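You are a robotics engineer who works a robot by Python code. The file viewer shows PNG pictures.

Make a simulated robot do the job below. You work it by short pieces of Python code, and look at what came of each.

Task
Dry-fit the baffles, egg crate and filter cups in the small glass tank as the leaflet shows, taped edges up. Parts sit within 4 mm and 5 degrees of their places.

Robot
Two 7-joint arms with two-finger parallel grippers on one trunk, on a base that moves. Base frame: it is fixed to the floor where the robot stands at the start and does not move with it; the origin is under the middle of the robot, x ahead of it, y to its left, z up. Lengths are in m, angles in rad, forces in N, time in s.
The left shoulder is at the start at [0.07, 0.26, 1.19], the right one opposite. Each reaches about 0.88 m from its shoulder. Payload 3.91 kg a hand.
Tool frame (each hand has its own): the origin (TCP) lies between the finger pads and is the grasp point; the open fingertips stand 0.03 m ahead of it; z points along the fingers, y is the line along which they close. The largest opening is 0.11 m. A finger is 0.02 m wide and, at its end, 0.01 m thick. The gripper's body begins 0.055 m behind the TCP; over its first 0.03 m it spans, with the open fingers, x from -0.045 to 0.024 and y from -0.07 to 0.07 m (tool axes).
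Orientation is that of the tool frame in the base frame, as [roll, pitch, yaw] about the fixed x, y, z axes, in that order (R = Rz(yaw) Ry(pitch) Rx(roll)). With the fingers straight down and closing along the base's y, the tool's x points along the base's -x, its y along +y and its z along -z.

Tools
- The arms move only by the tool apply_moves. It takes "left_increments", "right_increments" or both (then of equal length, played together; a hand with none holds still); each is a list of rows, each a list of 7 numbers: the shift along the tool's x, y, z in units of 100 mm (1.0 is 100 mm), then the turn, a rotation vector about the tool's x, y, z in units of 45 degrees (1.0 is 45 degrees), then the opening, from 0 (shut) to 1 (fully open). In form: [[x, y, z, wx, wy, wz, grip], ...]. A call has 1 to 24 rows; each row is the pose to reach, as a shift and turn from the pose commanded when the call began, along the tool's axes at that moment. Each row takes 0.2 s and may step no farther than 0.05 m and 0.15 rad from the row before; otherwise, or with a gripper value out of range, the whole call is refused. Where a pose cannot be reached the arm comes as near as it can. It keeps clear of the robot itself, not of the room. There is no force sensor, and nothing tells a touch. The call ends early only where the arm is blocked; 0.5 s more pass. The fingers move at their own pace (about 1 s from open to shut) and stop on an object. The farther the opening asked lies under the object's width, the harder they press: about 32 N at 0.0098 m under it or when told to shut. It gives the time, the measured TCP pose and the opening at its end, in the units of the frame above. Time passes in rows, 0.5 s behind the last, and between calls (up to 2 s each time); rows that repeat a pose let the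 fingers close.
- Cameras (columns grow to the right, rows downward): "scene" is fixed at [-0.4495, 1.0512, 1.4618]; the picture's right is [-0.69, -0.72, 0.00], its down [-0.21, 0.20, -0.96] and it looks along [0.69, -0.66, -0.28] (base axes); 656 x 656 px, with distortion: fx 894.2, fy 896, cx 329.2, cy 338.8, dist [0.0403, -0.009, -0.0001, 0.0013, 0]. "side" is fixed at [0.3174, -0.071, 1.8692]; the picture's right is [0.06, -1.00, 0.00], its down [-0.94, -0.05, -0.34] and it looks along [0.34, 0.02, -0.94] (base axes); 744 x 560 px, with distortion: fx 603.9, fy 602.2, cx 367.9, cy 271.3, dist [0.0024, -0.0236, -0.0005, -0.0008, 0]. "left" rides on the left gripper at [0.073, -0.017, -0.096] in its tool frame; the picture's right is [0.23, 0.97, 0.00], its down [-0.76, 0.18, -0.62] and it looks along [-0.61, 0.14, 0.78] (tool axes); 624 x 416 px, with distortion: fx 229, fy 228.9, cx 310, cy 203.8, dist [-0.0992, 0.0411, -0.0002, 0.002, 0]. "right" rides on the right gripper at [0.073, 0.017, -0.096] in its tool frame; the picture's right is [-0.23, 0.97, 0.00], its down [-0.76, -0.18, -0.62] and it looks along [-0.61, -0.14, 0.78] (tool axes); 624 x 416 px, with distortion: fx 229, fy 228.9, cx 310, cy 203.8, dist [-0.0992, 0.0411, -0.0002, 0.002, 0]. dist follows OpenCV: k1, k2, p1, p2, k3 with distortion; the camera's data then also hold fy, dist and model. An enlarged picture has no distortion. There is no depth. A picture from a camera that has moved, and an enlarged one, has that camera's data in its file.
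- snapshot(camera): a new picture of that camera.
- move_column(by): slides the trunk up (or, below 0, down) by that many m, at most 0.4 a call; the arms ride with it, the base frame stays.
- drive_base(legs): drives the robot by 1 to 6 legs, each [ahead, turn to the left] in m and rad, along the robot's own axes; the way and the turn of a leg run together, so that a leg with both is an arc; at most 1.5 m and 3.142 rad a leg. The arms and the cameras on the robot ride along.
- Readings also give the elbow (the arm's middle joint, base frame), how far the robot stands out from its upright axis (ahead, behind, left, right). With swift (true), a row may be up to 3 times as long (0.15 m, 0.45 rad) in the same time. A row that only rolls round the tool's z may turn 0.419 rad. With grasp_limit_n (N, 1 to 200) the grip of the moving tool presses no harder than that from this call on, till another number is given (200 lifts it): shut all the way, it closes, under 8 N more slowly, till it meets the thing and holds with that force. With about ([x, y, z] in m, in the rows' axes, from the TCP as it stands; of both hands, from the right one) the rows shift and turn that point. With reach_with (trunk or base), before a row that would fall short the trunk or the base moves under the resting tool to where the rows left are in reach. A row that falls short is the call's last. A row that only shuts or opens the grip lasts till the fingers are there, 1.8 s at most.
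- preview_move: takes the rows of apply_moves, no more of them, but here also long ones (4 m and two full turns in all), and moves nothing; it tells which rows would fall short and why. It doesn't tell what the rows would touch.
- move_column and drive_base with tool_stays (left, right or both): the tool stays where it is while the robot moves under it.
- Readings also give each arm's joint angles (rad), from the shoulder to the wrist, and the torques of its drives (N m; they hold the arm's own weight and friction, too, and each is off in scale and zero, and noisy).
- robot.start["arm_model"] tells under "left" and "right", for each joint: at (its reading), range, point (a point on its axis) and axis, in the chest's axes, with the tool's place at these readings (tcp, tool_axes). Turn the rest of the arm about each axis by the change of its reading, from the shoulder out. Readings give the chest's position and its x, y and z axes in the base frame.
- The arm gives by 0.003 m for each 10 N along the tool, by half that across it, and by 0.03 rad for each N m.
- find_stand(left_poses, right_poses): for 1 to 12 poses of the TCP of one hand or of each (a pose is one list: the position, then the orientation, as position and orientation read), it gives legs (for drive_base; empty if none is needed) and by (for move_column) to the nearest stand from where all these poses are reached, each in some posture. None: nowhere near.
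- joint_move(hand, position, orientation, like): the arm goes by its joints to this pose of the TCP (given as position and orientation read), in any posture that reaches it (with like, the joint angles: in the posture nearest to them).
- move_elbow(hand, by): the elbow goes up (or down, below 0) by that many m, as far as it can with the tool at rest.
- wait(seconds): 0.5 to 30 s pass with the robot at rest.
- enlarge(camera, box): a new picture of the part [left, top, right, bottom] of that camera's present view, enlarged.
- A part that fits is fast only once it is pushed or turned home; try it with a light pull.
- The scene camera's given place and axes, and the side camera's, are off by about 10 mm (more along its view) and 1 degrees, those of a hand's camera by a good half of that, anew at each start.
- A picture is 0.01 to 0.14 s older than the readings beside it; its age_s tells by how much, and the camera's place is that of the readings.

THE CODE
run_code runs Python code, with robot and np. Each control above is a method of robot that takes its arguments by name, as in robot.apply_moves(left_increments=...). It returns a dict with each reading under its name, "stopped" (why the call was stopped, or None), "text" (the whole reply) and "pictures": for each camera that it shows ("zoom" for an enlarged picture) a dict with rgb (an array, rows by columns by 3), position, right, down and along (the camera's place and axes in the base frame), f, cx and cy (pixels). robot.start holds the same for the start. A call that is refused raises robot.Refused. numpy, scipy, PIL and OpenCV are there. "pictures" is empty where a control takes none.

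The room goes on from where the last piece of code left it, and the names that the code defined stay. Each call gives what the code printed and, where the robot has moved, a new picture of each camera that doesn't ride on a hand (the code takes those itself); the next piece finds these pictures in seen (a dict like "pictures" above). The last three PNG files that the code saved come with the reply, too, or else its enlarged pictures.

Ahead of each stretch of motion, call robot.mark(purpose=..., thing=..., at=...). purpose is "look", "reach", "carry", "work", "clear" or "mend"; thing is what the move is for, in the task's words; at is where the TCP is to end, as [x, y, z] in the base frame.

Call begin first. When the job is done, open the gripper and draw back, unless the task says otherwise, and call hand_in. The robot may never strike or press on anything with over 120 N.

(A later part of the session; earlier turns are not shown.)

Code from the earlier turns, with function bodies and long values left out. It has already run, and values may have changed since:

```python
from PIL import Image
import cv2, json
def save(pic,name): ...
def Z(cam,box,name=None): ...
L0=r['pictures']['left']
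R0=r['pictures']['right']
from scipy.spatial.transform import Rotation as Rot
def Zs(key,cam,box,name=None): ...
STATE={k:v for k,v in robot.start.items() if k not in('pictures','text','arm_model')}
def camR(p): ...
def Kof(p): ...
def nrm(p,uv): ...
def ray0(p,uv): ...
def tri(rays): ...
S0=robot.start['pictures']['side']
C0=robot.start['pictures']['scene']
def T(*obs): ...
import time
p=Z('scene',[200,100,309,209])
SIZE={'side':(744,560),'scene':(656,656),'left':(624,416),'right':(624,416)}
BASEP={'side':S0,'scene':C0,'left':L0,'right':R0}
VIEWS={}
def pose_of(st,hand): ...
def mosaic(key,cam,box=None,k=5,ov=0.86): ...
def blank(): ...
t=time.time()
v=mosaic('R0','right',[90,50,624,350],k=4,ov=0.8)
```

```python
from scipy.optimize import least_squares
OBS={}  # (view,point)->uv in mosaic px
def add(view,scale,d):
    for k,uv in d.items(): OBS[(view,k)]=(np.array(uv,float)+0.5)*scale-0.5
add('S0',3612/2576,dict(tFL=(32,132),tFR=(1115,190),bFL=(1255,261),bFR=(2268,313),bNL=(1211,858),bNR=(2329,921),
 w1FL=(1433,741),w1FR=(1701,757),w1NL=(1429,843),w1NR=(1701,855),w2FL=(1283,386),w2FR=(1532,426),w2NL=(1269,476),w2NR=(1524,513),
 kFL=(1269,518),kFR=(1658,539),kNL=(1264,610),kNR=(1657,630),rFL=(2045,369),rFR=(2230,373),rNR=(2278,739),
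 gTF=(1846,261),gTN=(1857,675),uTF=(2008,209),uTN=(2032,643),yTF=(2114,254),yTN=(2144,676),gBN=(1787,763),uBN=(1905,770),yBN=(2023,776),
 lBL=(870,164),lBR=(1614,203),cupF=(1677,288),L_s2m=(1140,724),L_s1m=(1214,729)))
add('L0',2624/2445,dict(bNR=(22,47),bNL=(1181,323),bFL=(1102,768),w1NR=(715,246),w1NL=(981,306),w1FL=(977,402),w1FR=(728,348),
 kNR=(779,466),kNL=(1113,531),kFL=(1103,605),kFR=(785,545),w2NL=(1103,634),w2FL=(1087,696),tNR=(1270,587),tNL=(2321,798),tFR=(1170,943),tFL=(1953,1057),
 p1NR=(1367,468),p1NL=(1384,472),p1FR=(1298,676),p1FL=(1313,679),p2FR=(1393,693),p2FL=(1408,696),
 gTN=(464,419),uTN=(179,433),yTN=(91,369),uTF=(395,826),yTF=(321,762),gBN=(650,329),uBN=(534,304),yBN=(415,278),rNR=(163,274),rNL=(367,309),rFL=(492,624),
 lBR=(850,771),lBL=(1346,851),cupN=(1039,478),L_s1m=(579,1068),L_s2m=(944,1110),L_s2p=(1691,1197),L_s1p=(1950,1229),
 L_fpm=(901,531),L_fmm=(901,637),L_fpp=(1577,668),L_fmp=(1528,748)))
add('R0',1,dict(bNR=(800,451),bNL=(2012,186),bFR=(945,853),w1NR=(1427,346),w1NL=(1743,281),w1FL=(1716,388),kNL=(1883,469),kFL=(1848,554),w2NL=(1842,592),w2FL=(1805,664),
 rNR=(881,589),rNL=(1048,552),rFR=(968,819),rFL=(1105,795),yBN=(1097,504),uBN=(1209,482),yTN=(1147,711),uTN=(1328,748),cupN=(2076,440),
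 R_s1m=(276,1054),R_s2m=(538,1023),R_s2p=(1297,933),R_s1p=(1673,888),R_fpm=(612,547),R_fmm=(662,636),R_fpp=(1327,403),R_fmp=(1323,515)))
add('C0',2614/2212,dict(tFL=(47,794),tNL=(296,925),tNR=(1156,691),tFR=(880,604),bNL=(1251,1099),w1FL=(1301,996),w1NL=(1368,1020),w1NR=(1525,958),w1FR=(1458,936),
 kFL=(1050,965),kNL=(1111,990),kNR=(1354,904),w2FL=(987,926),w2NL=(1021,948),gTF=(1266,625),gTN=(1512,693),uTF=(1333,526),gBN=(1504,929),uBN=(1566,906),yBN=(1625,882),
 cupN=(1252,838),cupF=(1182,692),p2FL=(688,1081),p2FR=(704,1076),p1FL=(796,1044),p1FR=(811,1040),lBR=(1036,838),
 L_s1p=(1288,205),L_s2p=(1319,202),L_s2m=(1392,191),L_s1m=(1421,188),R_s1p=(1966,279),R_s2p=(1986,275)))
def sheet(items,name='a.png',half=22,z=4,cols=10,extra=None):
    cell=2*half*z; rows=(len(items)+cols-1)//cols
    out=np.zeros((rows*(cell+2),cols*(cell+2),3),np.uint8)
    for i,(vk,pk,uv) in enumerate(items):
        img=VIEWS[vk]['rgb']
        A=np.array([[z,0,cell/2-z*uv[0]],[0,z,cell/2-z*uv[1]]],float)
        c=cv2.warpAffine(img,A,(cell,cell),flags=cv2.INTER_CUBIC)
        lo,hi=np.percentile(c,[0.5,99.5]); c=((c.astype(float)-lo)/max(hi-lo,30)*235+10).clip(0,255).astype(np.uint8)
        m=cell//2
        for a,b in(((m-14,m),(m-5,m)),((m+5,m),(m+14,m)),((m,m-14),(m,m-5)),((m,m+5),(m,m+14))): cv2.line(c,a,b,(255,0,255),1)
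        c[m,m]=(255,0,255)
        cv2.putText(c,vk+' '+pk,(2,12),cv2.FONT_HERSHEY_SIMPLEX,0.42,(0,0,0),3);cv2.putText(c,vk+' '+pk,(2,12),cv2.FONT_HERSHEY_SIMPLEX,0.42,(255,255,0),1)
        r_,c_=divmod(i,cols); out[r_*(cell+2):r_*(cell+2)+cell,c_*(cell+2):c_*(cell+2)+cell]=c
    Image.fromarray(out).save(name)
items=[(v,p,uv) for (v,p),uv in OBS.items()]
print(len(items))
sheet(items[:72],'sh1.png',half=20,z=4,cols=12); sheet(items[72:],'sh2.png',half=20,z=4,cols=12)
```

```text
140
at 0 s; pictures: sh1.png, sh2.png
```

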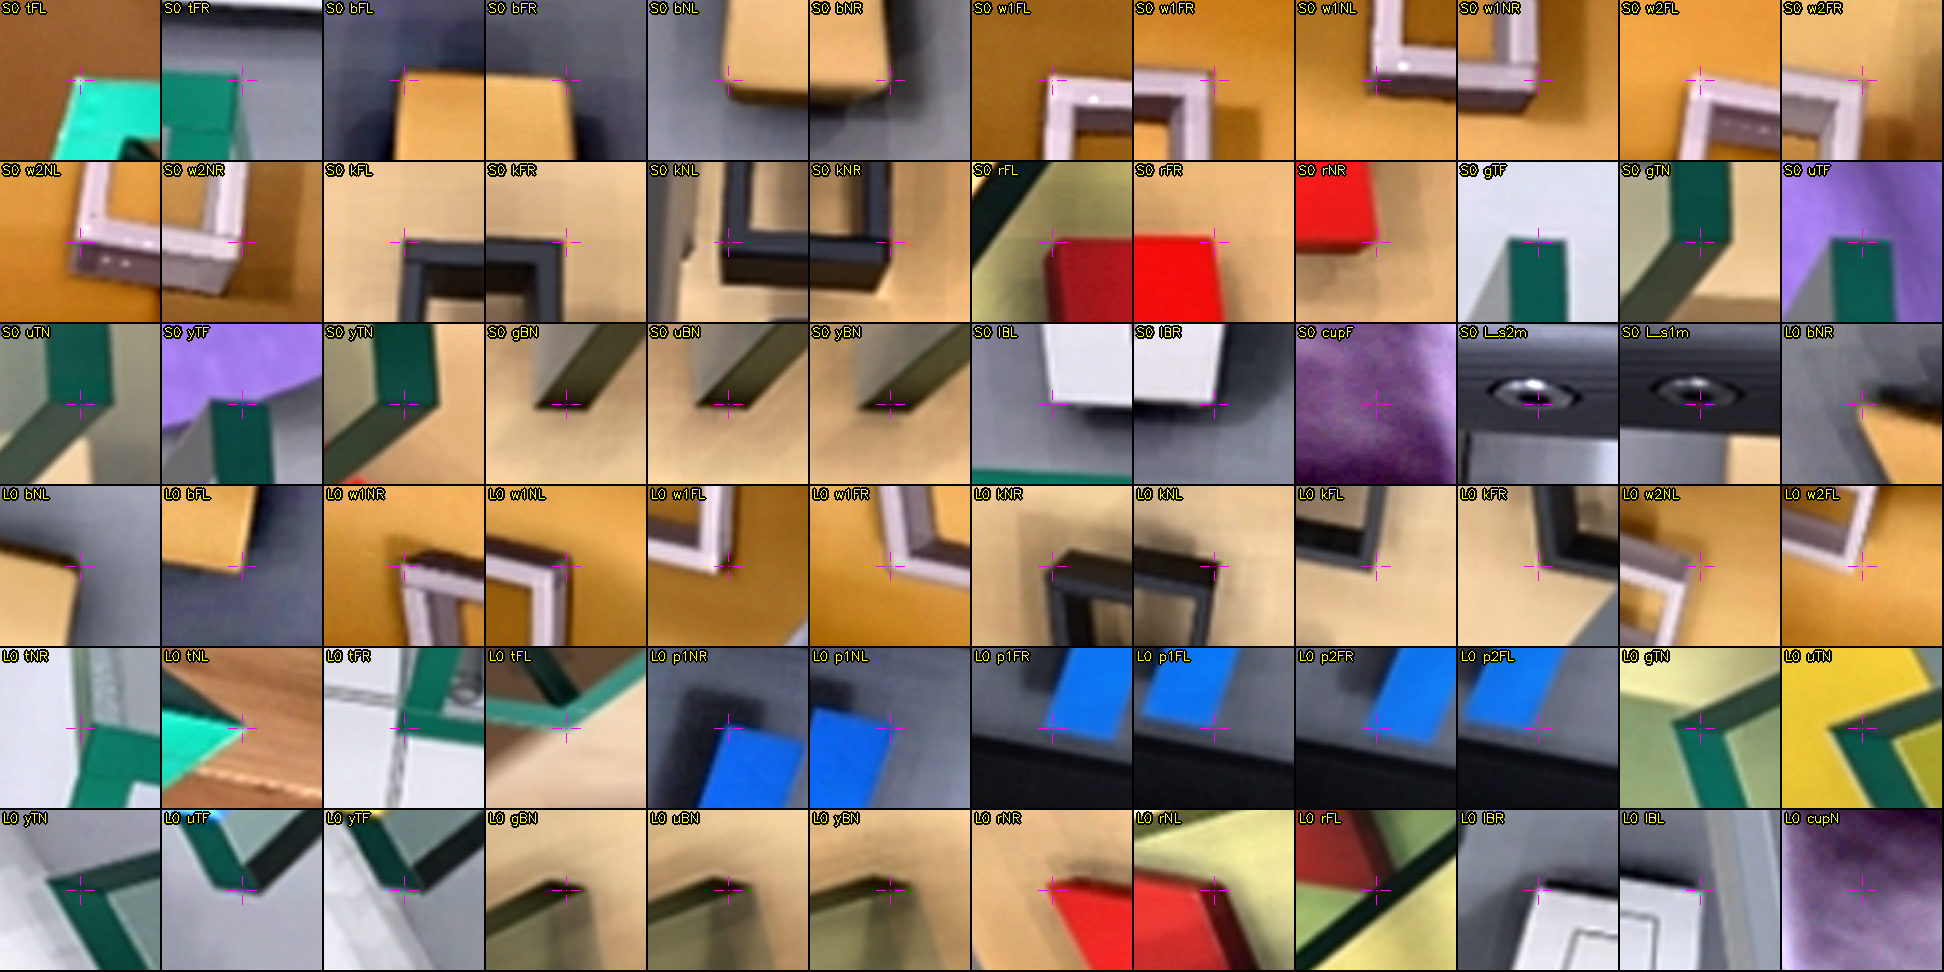

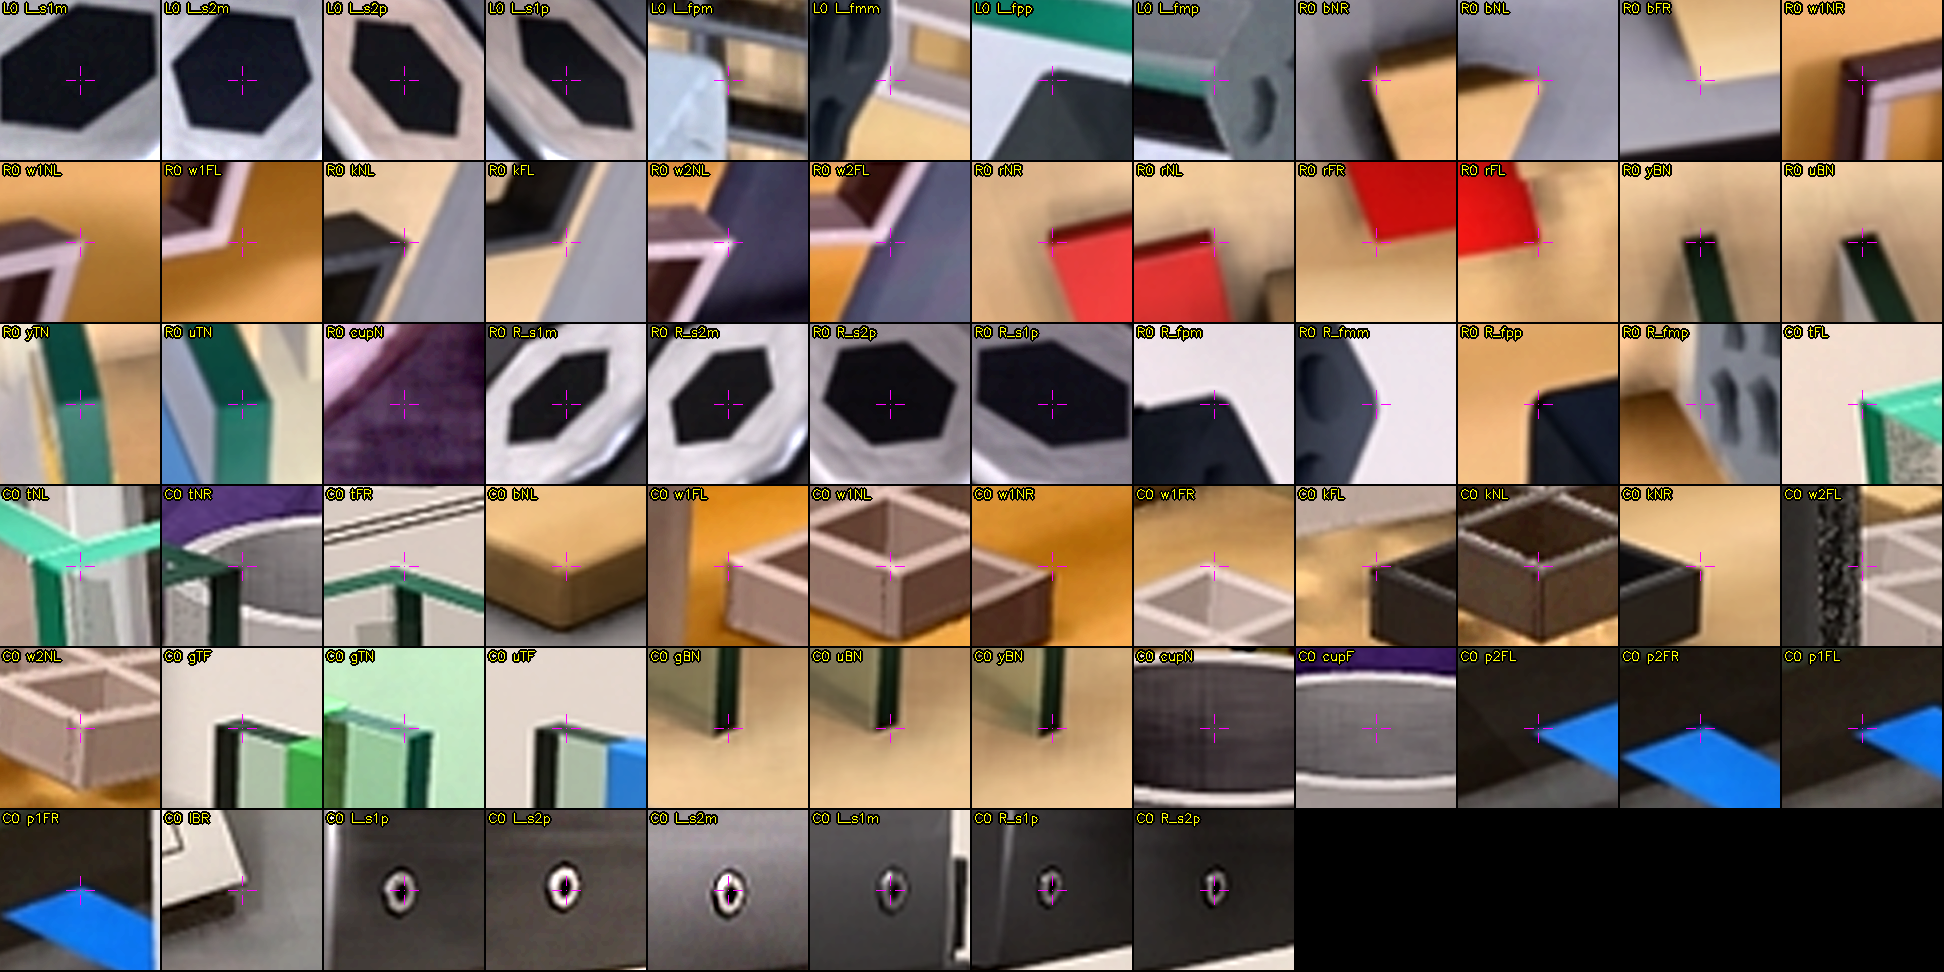

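```python
def corr(view,d,z=4):
    for k,o in d.items(): OBS[(view,k)]=OBS[(view,k)]+np.array(o)/z
corr('S0',dict(tFL=(-3,0),tFR=(-3,-8),bFL=(-2,-8),bFR=(0,-3),bNL=(-3,3),bNR=(-2,5),w1FL=(-3,-3),w1FR=(-3,-8),w1NL=(-3,-5),w1NR=(0,-3),w2FL=(-5,-2),w2FR=(2,0),w2NL=(0,-3),w2NR=(-2,0),kFL=(0,-3),kFR=(-4,-2),kNL=(-2,8),kNR=(0,8),rFL=(6,-3),rFR=(0,-4),gTF=(0,-2),uTF=(0,-2),yTF=(-2,-3),gBN=(-3,5),uBN=(-5,4),yBN=(-5,6),L_s2m=(-3,-7),L_s1m=(-3,-9)))
corr('L0',dict(bNR=(-3,0),bNL=(-2,5),bFL=(-1,5),w1NL=(-10,5),w1FL=(-10,8),w1FR=(0,6),kNR=(-4,7),kNL=(-2,20),kFL=(-3,6),kFR=(0,3),w2NL=(-12,15),w2FL=(-8,6),tNR=(10,-3),gTN=(-15,-3),uTN=(-17,2),yTN=(-17,-7),gBN=(0,-7),uBN=(0,-9),yBN=(0,-10),p1FR=(-6,0),p2FR=(-8,0),p1NL=(2,-2),uTF=(0,0),lBR=(0,-2),rNL=(0,-3),
  L_s1m=(-2,-8),L_s2m=(0,-4),L_s2p=(0,-3),L_s1p=(11,-8),L_fpm=(-3,-20),L_fmm=(-6,0),L_fpp=(-12,-13),L_fmp=(-10,5)))
corr('R0',dict(bNR=(-3,-3),bNL=(4,4),bFR=(0,3),w1NR=(2,6),w1NL=(-2,8),w1FL=(-12,3),kNL=(0,3),kFL=(-6,6),w2NL=(3,-2),w2FL=(-8,-3),rNR=(-2,0),rFR=(0,-2),yBN=(0,-6),uBN=(-3,-3),yTN=(0,-3),uTN=(2,0),
  R_s1m=(-7,-6),R_s2m=(-6,-8),R_s2p=(0,-11),R_s1p=(0,-11),R_fpm=(14,-10),R_fmm=(4,5),R_fpp=(-6,-8),R_fmp=(-10,0)))
corr('C0',dict(tFL=(-2,-2),tNL=(-15,-3),tNR=(-2,0),tFR=(0,3),bNL=(-3,5),w1NL=(3,5),kFL=(-5,2),kNL=(3,3),w2NL=(0,-3),gTF=(-10,-6),gTN=(14,6),uTF=(-15,-3),gBN=(-4,6),uBN=(-3,3),yBN=(-2,5),p2FL=(0,2),L_s1p=(-3,1),L_s2p=(-1,-3),L_s2m=(1,3),L_s1m=(1,0),R_s1p=(-1,-3),R_s2p=(2,-2)))
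# nominal hand camera mounts
MOUNT={}
for h,vk in(('left','L0'),('right','R0')):
    p,R=pose_of(STATE,h); v=VIEWS[vk]
    MOUNT[h]=(R.T@(np.array(v['position'])-p),R.T@camR(v)); print(MOUNT[h])
rv=lambda w:Rot.from_rotvec(w).as_matrix()
CAL={c:np.zeros(6) for c in('side','scene','left','right')}
DP={}   # (time,hand)-> tool pose correction
def toolpose(st,h,dp=None):
    p,R=pose_of(st,h); d=(DP if dp is None else dp).get((st['time_s'],h))
    if d is None: return p,R
    return p+d[:3], rv(d[3:])@R
def campose(v,cal=None,dp=None):
    c=v['cam']; d=(CAL if cal is None else cal)[c]
    if c in('side','scene'):
        return np.array(v['position'])+d[:3], camR(v)@rv(d[3:])
    p,R=toolpose(v['state'],c,dp); mp,mR=MOUNT[c]
    return p+R@(mp+d[:3]), R@mR@rv(d[3:])
def proj(v,X,cal=None,dp=None,cp=None):
    o,R=campose(v,cal,dp) if cp is None else cp
    q=(np.asarray(X,float)-o)@R
    return np.stack([v['f']*q[...,0]/q[...,2]+v['cx'],v['f']*q[...,1]/q[...,2]+v['cy']],-1)
def ray(v,uv):
    if isinstance(v,str): v=VIEWS[v]
    o,R=campose(v); q=nrm(v,uv)[0]; d=R@np.array([q[0],q[1],1]); return o,d/np.linalg.norm(d)
def onplane(v,uv,ax,val):
    o,d=ray(v,uv); return o+d*(val-o[ax])/d[ax]
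G=dict(sx=0.021,sz=-0.063,sy1=0.045,sy2=0.025,fx=0.0095,fz=0.03,fy=0.0)
def gpoint(name,G,st):
    h={'L':'left','R':'right'}[name[0]]; n=name[2:]
    if n[0]=='s': return h,np.array([G['sx'],G['sy'+n[1]]*(1 if n[2]=='p' else -1),G['sz']])
    return h,np.array([G['fx']*(1 if n[1]=='p' else -1),(st[h+'_width']/2+G['fy'])*(1 if n[2]=='p' else -1),G['fz']])
PTS={}
CONS=[]
def BA(verbose=True,sig_p=0.0004,sig_r=0.001):
    cnt={}
    for (v,k) in OBS: cnt.setdefault(k,[]).append(v)
    names=[k for k,vs in cnt.items() if k[1]!='_' and len(vs)>=2]
    for k in names:
        if k not in PTS: PTS[k]=tri([ray(v,OBS[(v,k)]) for v in cnt[k]])[0]
    dk=set()
    for (v,k) in OBS:
        V=VIEWS[v]
        if V['cam'] in('left','right'): dk.add((V['state']['time_s'],V['cam']))
        if k[1]=='_': dk.add((V['state']['time_s'],{'L':'left','R':'right'}[k[0]]))
    dk=sorted(dk); gk=list(G); ck=list(CAL)
    x0=np.concatenate([CAL[c] for c in ck]+[[G[g] for g in gk]]+[DP.get(k,np.zeros(6)) for k in dk]+[PTS[k] for k in names])
    def unpack(x):
        cal={c:x[6*i:6*i+6] for i,c in enumerate(ck)}; i=24
        g={k:x[i+j] for j,k in enumerate(gk)}; i+=len(gk)
        dp={k:x[i+6*j:i+6*j+6] for j,k in enumerate(dk)}; i+=6*len(dk)
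        return cal,g,dp,{k:x[i+3*j:i+3*j+3] for j,k in enumerate(names)}
    use=[(v,k) for (v,k) in OBS if k[1]=='_' or k in names]
    byv={}
    for v,k in use: byv.setdefault(v,[]).append(k)
    use=[(v,k) for v in byv for k in byv[v]]
    def sg(v,k):
        if k[1]=='_' and VIEWS[v]['cam'] in('left','right'): return 4.0 if k[2]=='f' else 1.5
        return 1.0
    def res(x):
        cal,g,dp,P=unpack(x); r=[]
        for v,ks in byv.items():
            V=VIEWS[v]; X=[]; tp={}
            for k in ks:
                if k[1]=='_':
                    h,q=gpoint(k,g,V['state'])
                    if h not in tp: tp[h]=toolpose(V['state'],h,dp)
                    X.append(tp[h][0]+tp[h][1]@q)
                else: X.append(P[k])
            e=proj(V,np.array(X),cal,dp)-np.array([OBS[(v,k)] for k in ks])
            r.append((e/np.array([sg(v,k) for k in ks])[:,None]).ravel())
        for c in ck:
            s=(0.012,0.017) if c in('side','scene') else (0.005,0.009)
            r+= [cal[c][:3]/s[0],cal[c][3:]/s[1]]
        for k in dk: r+=[dp[k][:3]/sig_p,dp[k][3:]/sig_r]
        r.append([(g['fx']-0.0095)/0.001,(g['fz']-0.03)/0.001,g['fy']/0.0005])
        for f in CONS: r.append(np.atleast_1d(f(P)))
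        return np.concatenate(r)
    s=least_squares(res,x0,loss='soft_l1',f_scale=2.0,x_scale=0.001)
    cal,g,dp,P=unpack(s.x); CAL.update(cal); G.update(g); DP.update(dp); PTS.update(P)
    r=res(s.x)[:2*len(use)].reshape(-1,2)
    cov=np.linalg.pinv(s.jac.T@s.jac); sd=unpack(np.sqrt(np.diag(cov)))
    print('rms',np.sqrt((r**2).mean()),'big:',[(u,np.round(e,1).tolist()) for u,e in zip(use,r) if np.linalg.norm(e)>2.5])
    if verbose:
        for c in ck: print(c,CAL[c],'sd',sd[0][c])
        print({k:round(v,4) for k,v in G.items()})
        for k in dk: print(k,DP[k])
    return sd
sd=BA()
for k in PTS: print(k,PTS[k],sd[3][k])
```

```text
(array([ 0.0733, -0.0183, -0.095 ]), array([[ 0.2291, -0.7614, -0.6065],
       [ 0.9734,  0.1785,  0.1436],
       [-0.0011, -0.6233,  0.782 ]]))
(array([ 0.0741,  0.016 , -0.0964]), array([[-0.2282, -0.7615, -0.6067],
       [ 0.9736, -0.1778, -0.1431],
       [ 0.0011, -0.6233,  0.782 ]]))
rms 1.4503118668773896 big: [(('C0', 'w2FL'), [-21.8, -3.6])]
side [ 0.0068  0.0041 -0.0183 -0.008   0.0022 -0.0076] sd [0.0032 0.0009 0.0018 0.0045 0.0014 0.0012]
scene [-0.012   0.0123  0.0025 -0.0143 -0.005  -0.012 ] sd [0.0032 0.0023 0.0051 0.0037 0.0016 0.003 ]
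left [ 0.0024 -0.0014  0.0058 -0.0042 -0.0122  0.0002] sd [0.0009 0.0002 0.0014 0.0044 0.0019 0.0011]
right [-0.0006 -0.0006  0.      0.0016 -0.007  -0.0104] sd [0.0009 0.0002 0.0014 0.0045 0.0015 0.0014]
{'sx': np.float64(0.0228), 'sz': np.float64(-0.0633), 'sy1': np.float64(0.0458), 'sy2': np.float64(0.0252), 'fx': np.float64(0.0096), 'fz': np.float64(0.0297), 'fy': np.float64(0.0002)}
(0.0, 'left') [ 0.0001 -0.0001  0.0002  0.0001 -0.0001  0.    ]
(0.0, 'right') [-0.0001  0.0001 -0.0002 -0.0006  0.0001  0.0002]
tFL [0.8044 0.5292 1.0164] [0.0016 0.0016 0.0021]
tFR [0.8063 0.0474 1.0171] [0.0014 0.0008 0.0022]
bFL [ 0.902  -0.0027  0.7839] [0.0029 0.0011 0.0041]
bFR [ 0.9056 -0.5639  0.7839] [0.0024 0.0014 0.0034]
bNL [ 0.5617 -0.0047  0.7851] [0.0019 0.0007 0.0018]
bNR [ 0.565  -0.5659  0.7841] [0.0018 0.001  0.0021]
w1FL [ 0.6278 -0.113   0.7944] [0.0018 0.0007 0.0019]
w1FR [ 0.6285 -0.2497  0.7943] [0.0018 0.0007 0.002 ]
w1NL [ 0.5756 -0.1136  0.7945] [0.0018 0.0006 0.0018]
w1NR [ 0.5766 -0.2501  0.7947] [0.0018 0.0006 0.0019]
w2FL [ 0.8148 -0.024   0.8068] [0.002  0.0009 0.0025]
w2NL [ 0.7629 -0.0203  0.8076] [0.0019 0.0009 0.0022]
kFL [ 0.7412 -0.0221  0.8026] [0.0019 0.0008 0.0022]
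kFR [ 0.7415 -0.225   0.8043] [0.0021 0.0009 0.0031]
kNL [ 0.6888 -0.0229  0.8027] [0.0019 0.0008 0.002 ]
kNR [ 0.6905 -0.2255  0.803 ] [0.0018 0.0008 0.0021]
rFL [ 0.8602 -0.4378  0.7898] [0.0021 0.0011 0.0028]
rFR [ 0.8648 -0.5377  0.7891] [0.0023 0.0013 0.0032]
rNR [ 0.658  -0.5463  0.789 ] [0.0019 0.001  0.0023]
gTF [ 0.8372 -0.2936  0.9363] [0.0016 0.0009 0.0025]
gTN [ 0.6291 -0.2946  0.9371] [0.0013 0.0007 0.0019]
uTF [ 0.8379 -0.3538  0.9908] [0.0015 0.0009 0.0025]
uTN [ 0.6296 -0.355   0.9919] [0.0011 0.0006 0.0017]
yTF [ 0.8385 -0.4143  0.9553] [0.0016 0.001  0.0026]
yTN [ 0.6299 -0.4149  0.9569] [0.0012 0.0007 0.0018]
gBN [ 0.6295 -0.2951  0.7857] [0.0018 0.0008 0.002 ]
uBN [ 0.6297 -0.3551  0.7861] [0.0018 0.0007 0.002 ]
yBN [ 0.63   -0.4151  0.7863] [0.0018 0.0008 0.002 ]
lBL [0.95   0.2192 0.7813] [0.0031 0.0017 0.0041]
lBR [ 0.9532 -0.2021  0.7803] [0.0022 0.001  0.003 ]
cupF [ 0.8337 -0.2178  0.9063] [0.0017 0.0008 0.0025]
tNR [0.5867 0.0459 1.0174] [0.0011 0.0006 0.0016]
tNL [0.584  0.5273 1.0175] [0.0015 0.0014 0.0016]
p1FR [0.7762 0.1237 0.7872] [0.0022 0.0011 0.0023]
p1FL [0.7746 0.1355 0.7888] [0.0022 0.0011 0.0023]
p2FR [0.7756 0.1964 0.7874] [0.0022 0.0012 0.0023]
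p2FL [0.7737 0.2085 0.7887] [0.0022 0.0012 0.0022]
rNL [ 0.6539 -0.4461  0.788 ] [0.0019 0.0009 0.0022]
cupN [ 0.6143 -0.057   0.9064] [0.0014 0.0007 0.0018]
at 0 s; pictures: none, as the robot has not moved
```

```python
del OBS[('C0','w2FL')]
CONS.clear()
def lev(*ks): return lambda P:(lambda z:(z-z.mean())/0.0003)(np.array([P[k][2] for k in ks]))
CONS+= [lev('bFL','bFR','bNL','bNR','gBN','uBN','yBN'),lev('tFL','tFR','tNL','tNR'),lev('w1FL','w1FR','w1NL','w1NR'),lev('kFL','kFR','kNL','kNR'),lev('p1FR','p1FL','p2FR','p2FL'),lev('rFL','rFR','rNL','rNR')]
sd=BA()
for k in('tFL','tFR','tNL','tNR','bNL','bFR','w1FL','kFL','gTF','gTN','gBN','uTN','uBN','p1FL'): print(k,PTS[k])
def crop(vk,c,half,z,name=None,draw=None):
    V=VIEWS[vk]; c=np.array(c,float)
    if len(c)==3: c=proj(V,c)
    hw,hh=(half,half) if np.isscalar(half) else half
    x0,y0=round(c[0]-hw),round(c[1]-hh)
    A=np.array([[z,0,-z*x0],[0,z,-z*y0]],float)
    im=cv2.warpAffine(V['rgb'],A,(int(2*hw*z),int(2*hh*z)),flags=cv2.INTER_CUBIC)
    if draw is not None:
        for seg in draw:
            col=(255,0,255)
            if isinstance(seg,tuple): seg,col=seg
            seg=np.atleast_2d(seg)
            q=(proj(V,seg)-[x0,y0])*z
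            if len(q)==1: cv2.drawMarker(im,tuple(np.round(q[0]).astype(int).tolist()),col,cv2.MARKER_CROSS,9,1)
            else: cv2.polylines(im,[np.round(q*16).astype(np.int32)],False,col,1,cv2.LINE_AA,4)
    if name: Image.fromarray(im).save(name)
    return im,(vk,x0,y0,z)
def panel(specs,name='a.png',cols=3,draw=None):
    ims=[crop(*s,draw=draw) for s in specs]
    h=max(i[0].shape[0] for i in ims); w=max(i[0].shape[1] for i in ims)
    rows=(len(ims)+cols-1)//cols; out=np.zeros((rows*h,min(cols,len(ims))*w,3),np.uint8)
    global PAN; PAN=[]
    for i,(im,m) in enumerate(ims):
        r_,c_=divmod(i,cols); out[r_*h:r_*h+im.shape[0],c_*w:c_*w+im.shape[1]]=im
        cv2.rectangle(out,(c_*w,r_*h),(c_*w+w,r_*h+h),(0,0,0),1)
        PAN.append((c_*w,r_*h,w,h,m))
    Image.fromarray(out).save(name); return PAN
def pk(u,v,pan=None):
    for X0,Y0,w,h,(vk,x0,y0,z) in (pan or PAN):
        if X0<=u<X0+w and Y0<=v<Y0+h: return vk,np.array([(u-X0)/z+x0,(v-Y0)/z+y0])
ch=[[0.795,0.42,1.0],[0.795,0.235,1.0],[0.795,0.165,1.0]]
chn=[[0.595,0.42,1.0],[0.595,0.235,1.0],[0.595,0.165,1.0]]
P1=panel([('S0',c,55,4) for c in ch]+[('S0',chn[0],55,4)]+[('C0',c,55,4) for c in ch]+[('C0',chn[0],55,4)]+[('L0',c,55,4) for c in ch[1:]]+[('L0',c,55,4) for c in chn[1:]],'a.png',cols=4)
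```

```text
rms 0.5846088951903489 big: []
side [ 0.0055  0.0041 -0.0187 -0.0061  0.0024 -0.0072] sd [0.0015 0.0007 0.0017 0.0019 0.001  0.0012]
scene [-0.011   0.0116  0.0017 -0.0137 -0.0048 -0.0107] sd [0.0031 0.0022 0.0024 0.0014 0.0015 0.0013]
left [ 0.0027 -0.0014  0.0059 -0.0059 -0.0128  0.0002] sd [0.0007 0.0002 0.0014 0.002  0.0014 0.0011]
right [-0.0003 -0.0006  0.0001 -0.0002 -0.0066 -0.0099] sd [0.0007 0.0002 0.0014 0.002  0.0014 0.0011]
{'sx': np.float64(0.023), 'sz': np.float64(-0.0633), 'sy1': np.float64(0.0459), 'sy2': np.float64(0.0252), 'fx': np.float64(0.0097), 'fz': np.float64(0.0297), 'fy': np.float64(0.0003)}
(0.0, 'left') [ 0.     -0.0001  0.0003  0.0001 -0.0001 -0.    ]
(0.0, 'right') [-0.      0.0001 -0.0003 -0.0005  0.      0.0001]
tFL [0.8045 0.5286 1.0176]
tFR [0.8065 0.0472 1.0178]
tNL [0.5843 0.5268 1.018 ]
tNR [0.5868 0.0458 1.0178]
bNL [ 0.5622 -0.0048  0.7859]
bFR [ 0.9052 -0.5635  0.786 ]
w1FL [ 0.6283 -0.1131  0.795 ]
kFL [ 0.7416 -0.0223  0.8035]
gTF [ 0.8375 -0.2939  0.9369]
gTN [ 0.6293 -0.2947  0.9375]
gBN [ 0.6301 -0.2952  0.786 ]
uTN [ 0.6297 -0.355   0.9924]
uBN [ 0.6303 -0.3553  0.7861]
p1FL [0.7756 0.135  0.789 ]
at 0 s; pictures: a.png
```

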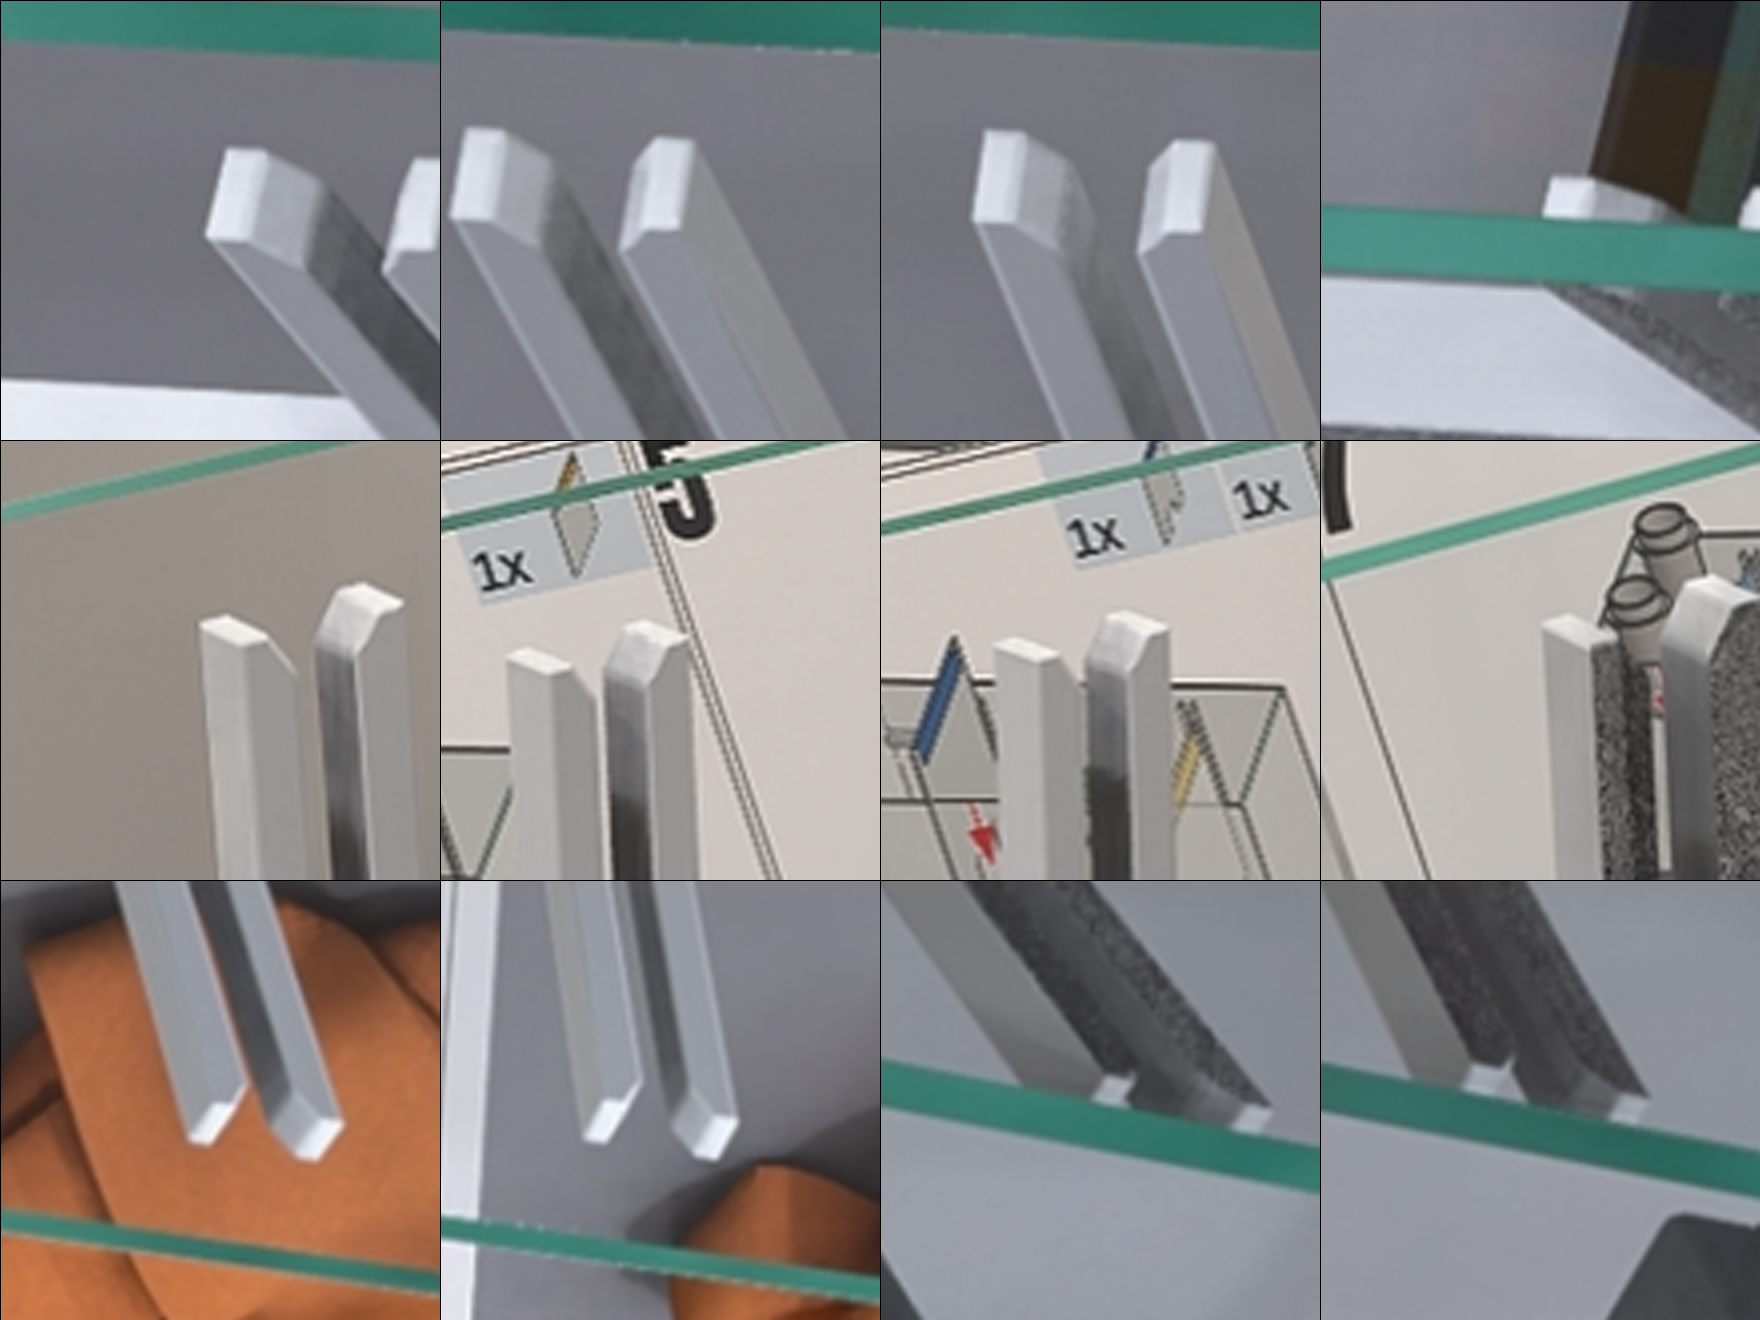

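```python
def addp(d,pan=None):
    for k,l in d.items():
        for u,v in l:
            vk,uv=pk(u,v,pan); OBS[(vk,k)]=uv
addp(dict(cU_Ln=[(207,237),(240,646)],cU_Lf=[(225,149),(200,624)],cU_Li=[(245,240),(266,640)],
 cG_Ln=[(451,217),(548,676),(343,1126)],cG_Lf=[(467,127),(508,654),(318,1161)],cG_Rn=[(680,231),(688,640),(208,1105)],cG_Rf=[(695,139),(188,1141)],cG_Li=[(487,221),(572,669),(322,1123)],cG_Ri=[(643,229),(665,647),(231,1108)],
 cY_Ln=[(973,221),(1036,665),(739,1122)],cY_Lf=[(986,130),(994,644),(720,1161)],cY_Rn=[(1203,233),(1168,629),(598,1099)],cY_Rf=[(1214,141),(583,1139)],
 cY_Lc=[(1058,252),(1083,689)],cY_Rc=[(1139,255),(1127,673)],cG_Lc=[(541,249),(597,700)],cG_Rc=[(620,252),(645,688)]),P1)
sd=BA(False)
def settank():
    global TO,TR,TYAW
    ey=(PTS['tFL']-PTS['tFR'])+(PTS['tNL']-PTS['tNR']); TYAW=np.arctan2(-ey[0],ey[1])
    TR=rv([0,0,TYAW]); TO=np.mean([PTS[k] for k in('tFL','tFR','tNL','tNR')],0); TO[2]=0
    print('tank centre',TO,'yaw',TYAW)
toT=lambda X:(np.asarray(X)-TO)@TR
frT=lambda X:np.asarray(X,float)@TR.T+TO
settank()
for k in PTS:
    if k[0] in 'ctp': print(k,toT(PTS[k]))
P2=panel([('S0',[0.795,0.475,0.96],(190,80),2),('C0',[0.795,0.475,0.96],(190,80),2),('C0',[0.795,0.2,0.89],(95,40),4),('L0',[0.795,0.2,0.89],(95,40),4),('C0',[0.595,0.2,0.89],(95,40),4),('L0',[0.595,0.2,0.89],(95,40),4),('C0',[0.595,0.475,0.96],(190,80),2),('L0',[0.595,0.475,0.96],(190,80),2)],'a.png',cols=2)
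```

```text
rms 0.5435214039109182 big: []
tank centre [0.6955 0.287  0.    ] yaw 0.004454733030525731
tFL [0.1102 0.241  1.0177]
tFR [ 0.1099 -0.2404  1.0179]
cupF [ 0.1362 -0.5057  0.9071]
tNR [-0.1099 -0.2408  1.0179]
tNL [-0.1102  0.2402  1.0181]
p1FR [ 0.0798 -0.1636  0.789 ]
p1FL [ 0.0793 -0.1524  0.7893]
p2FR [ 0.0796 -0.0911  0.789 ]
p2FL [ 0.0786 -0.0794  0.7893]
cupN [-0.0824 -0.3438  0.907 ]
cU_Ln [0.0974 0.1318 1.0023]
cU_Lf [0.1052 0.1319 1.0027]
cU_Li [0.0974 0.1288 1.0022]
cG_Ln [ 0.0973 -0.0367  1.0024]
cG_Lf [ 0.1051 -0.0369  1.0029]
cG_Rn [ 0.0974 -0.0551  1.0024]
cG_Rf [ 0.1053 -0.0551  1.0028]
cG_Li [ 0.0971 -0.0397  1.0026]
cG_Ri [ 0.0974 -0.052   1.0023]
cY_Ln [ 0.0973 -0.1128  1.0022]
cY_Lf [ 0.1052 -0.1129  1.0028]
cY_Rn [ 0.0974 -0.1314  1.0023]
cY_Rf [ 0.1054 -0.1312  1.0026]
cY_Lc [ 0.0971 -0.1189  0.9981]
cY_Rc [ 0.0972 -0.1254  0.9985]
cG_Lc [ 0.0972 -0.0428  0.9982]
cG_Rc [ 0.0973 -0.0491  0.9982]
at 0 s; pictures: a.png
```

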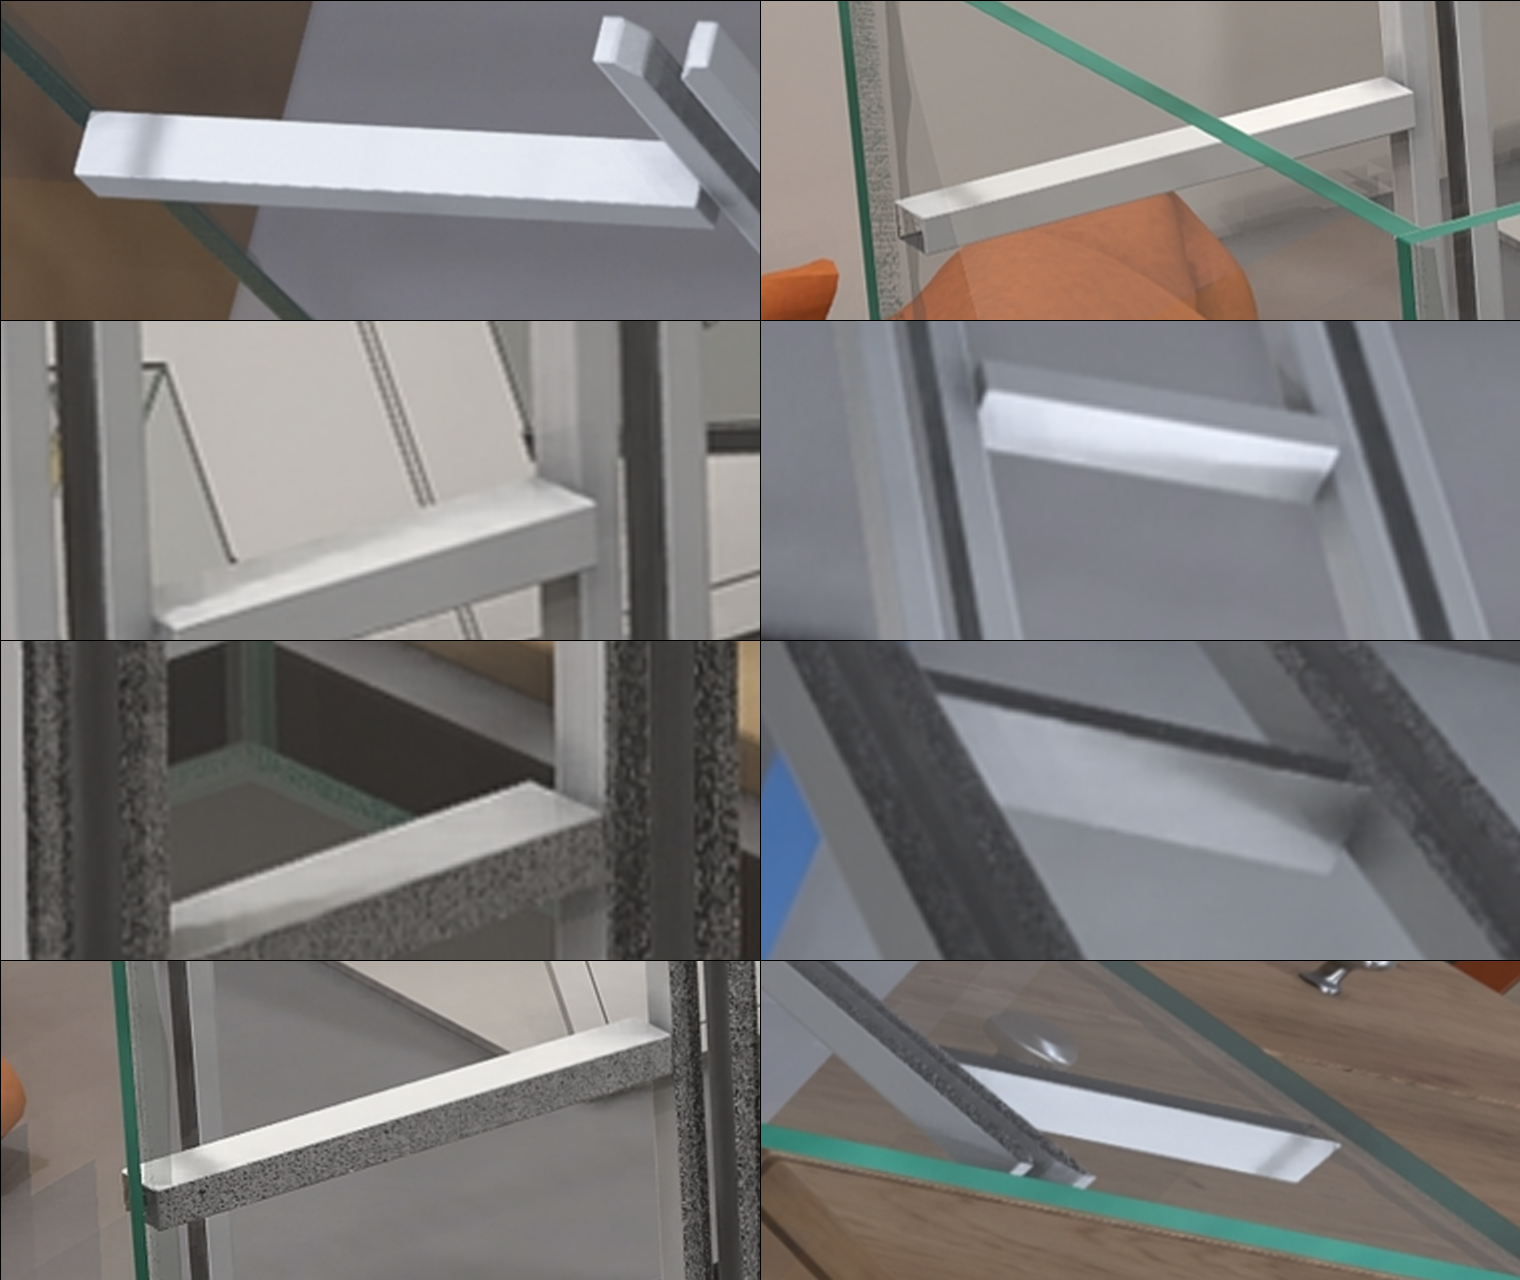

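```python
def t2(*uvs,pan=None):
    X,e=tri([ray(*pk(u,v,pan)) for u,v in uvs]); return X,np.round(np.array(e)*1000,1)
for n,uvs in dict(ledgeU_far_Lnear=[(76,173),(920,218)],ledgeU_far_Lfar=[(92,112),(896,203)],ledgeU_far_Rnear=[(696,206),(1411,94)],ledgeK_far_Rnear=[(594,507),(987,391)],ledgeK_far_Lnear=[(176,631),(1339,451)],ledgeU_near_Lnear=[(157,1190),(1339,1145)]).items():
    X,e=t2(*uvs,pan=P2); print(n,toT(X),e)
P3=panel([('S0',PTS['cupF']-[0,0,0.03],150,2),('C0',PTS['cupF']-[0,0,0.05],150,2),('L0',PTS['cupN']-[0,0,0.03],150,2),('C0',PTS['cupN']-[0,0,0.06],150,2),('S0',[0.76,-0.49,0.8],150,2),('R0',[0.76,-0.49,0.8],150,2)],'a.png',cols=3)
```

```text
ledgeU_far_Lnear [0.0938 0.2359 0.9621] [0.2 0.2]
ledgeU_far_Lfar [0.1051 0.2357 0.9621] [0.1 0.1]
ledgeU_far_Rnear [0.0938 0.1322 0.9619] [0. 0.]
ledgeK_far_Rnear [ 0.0938 -0.1127  0.8818] [0.1 0.1]
ledgeK_far_Lnear [ 0.0933 -0.0553  0.882 ] [0.1 0.1]
ledgeU_near_Lnear [-0.1052  0.2354  0.9624] [0.2 0.2]
at 0 s; pictures: a.png
```

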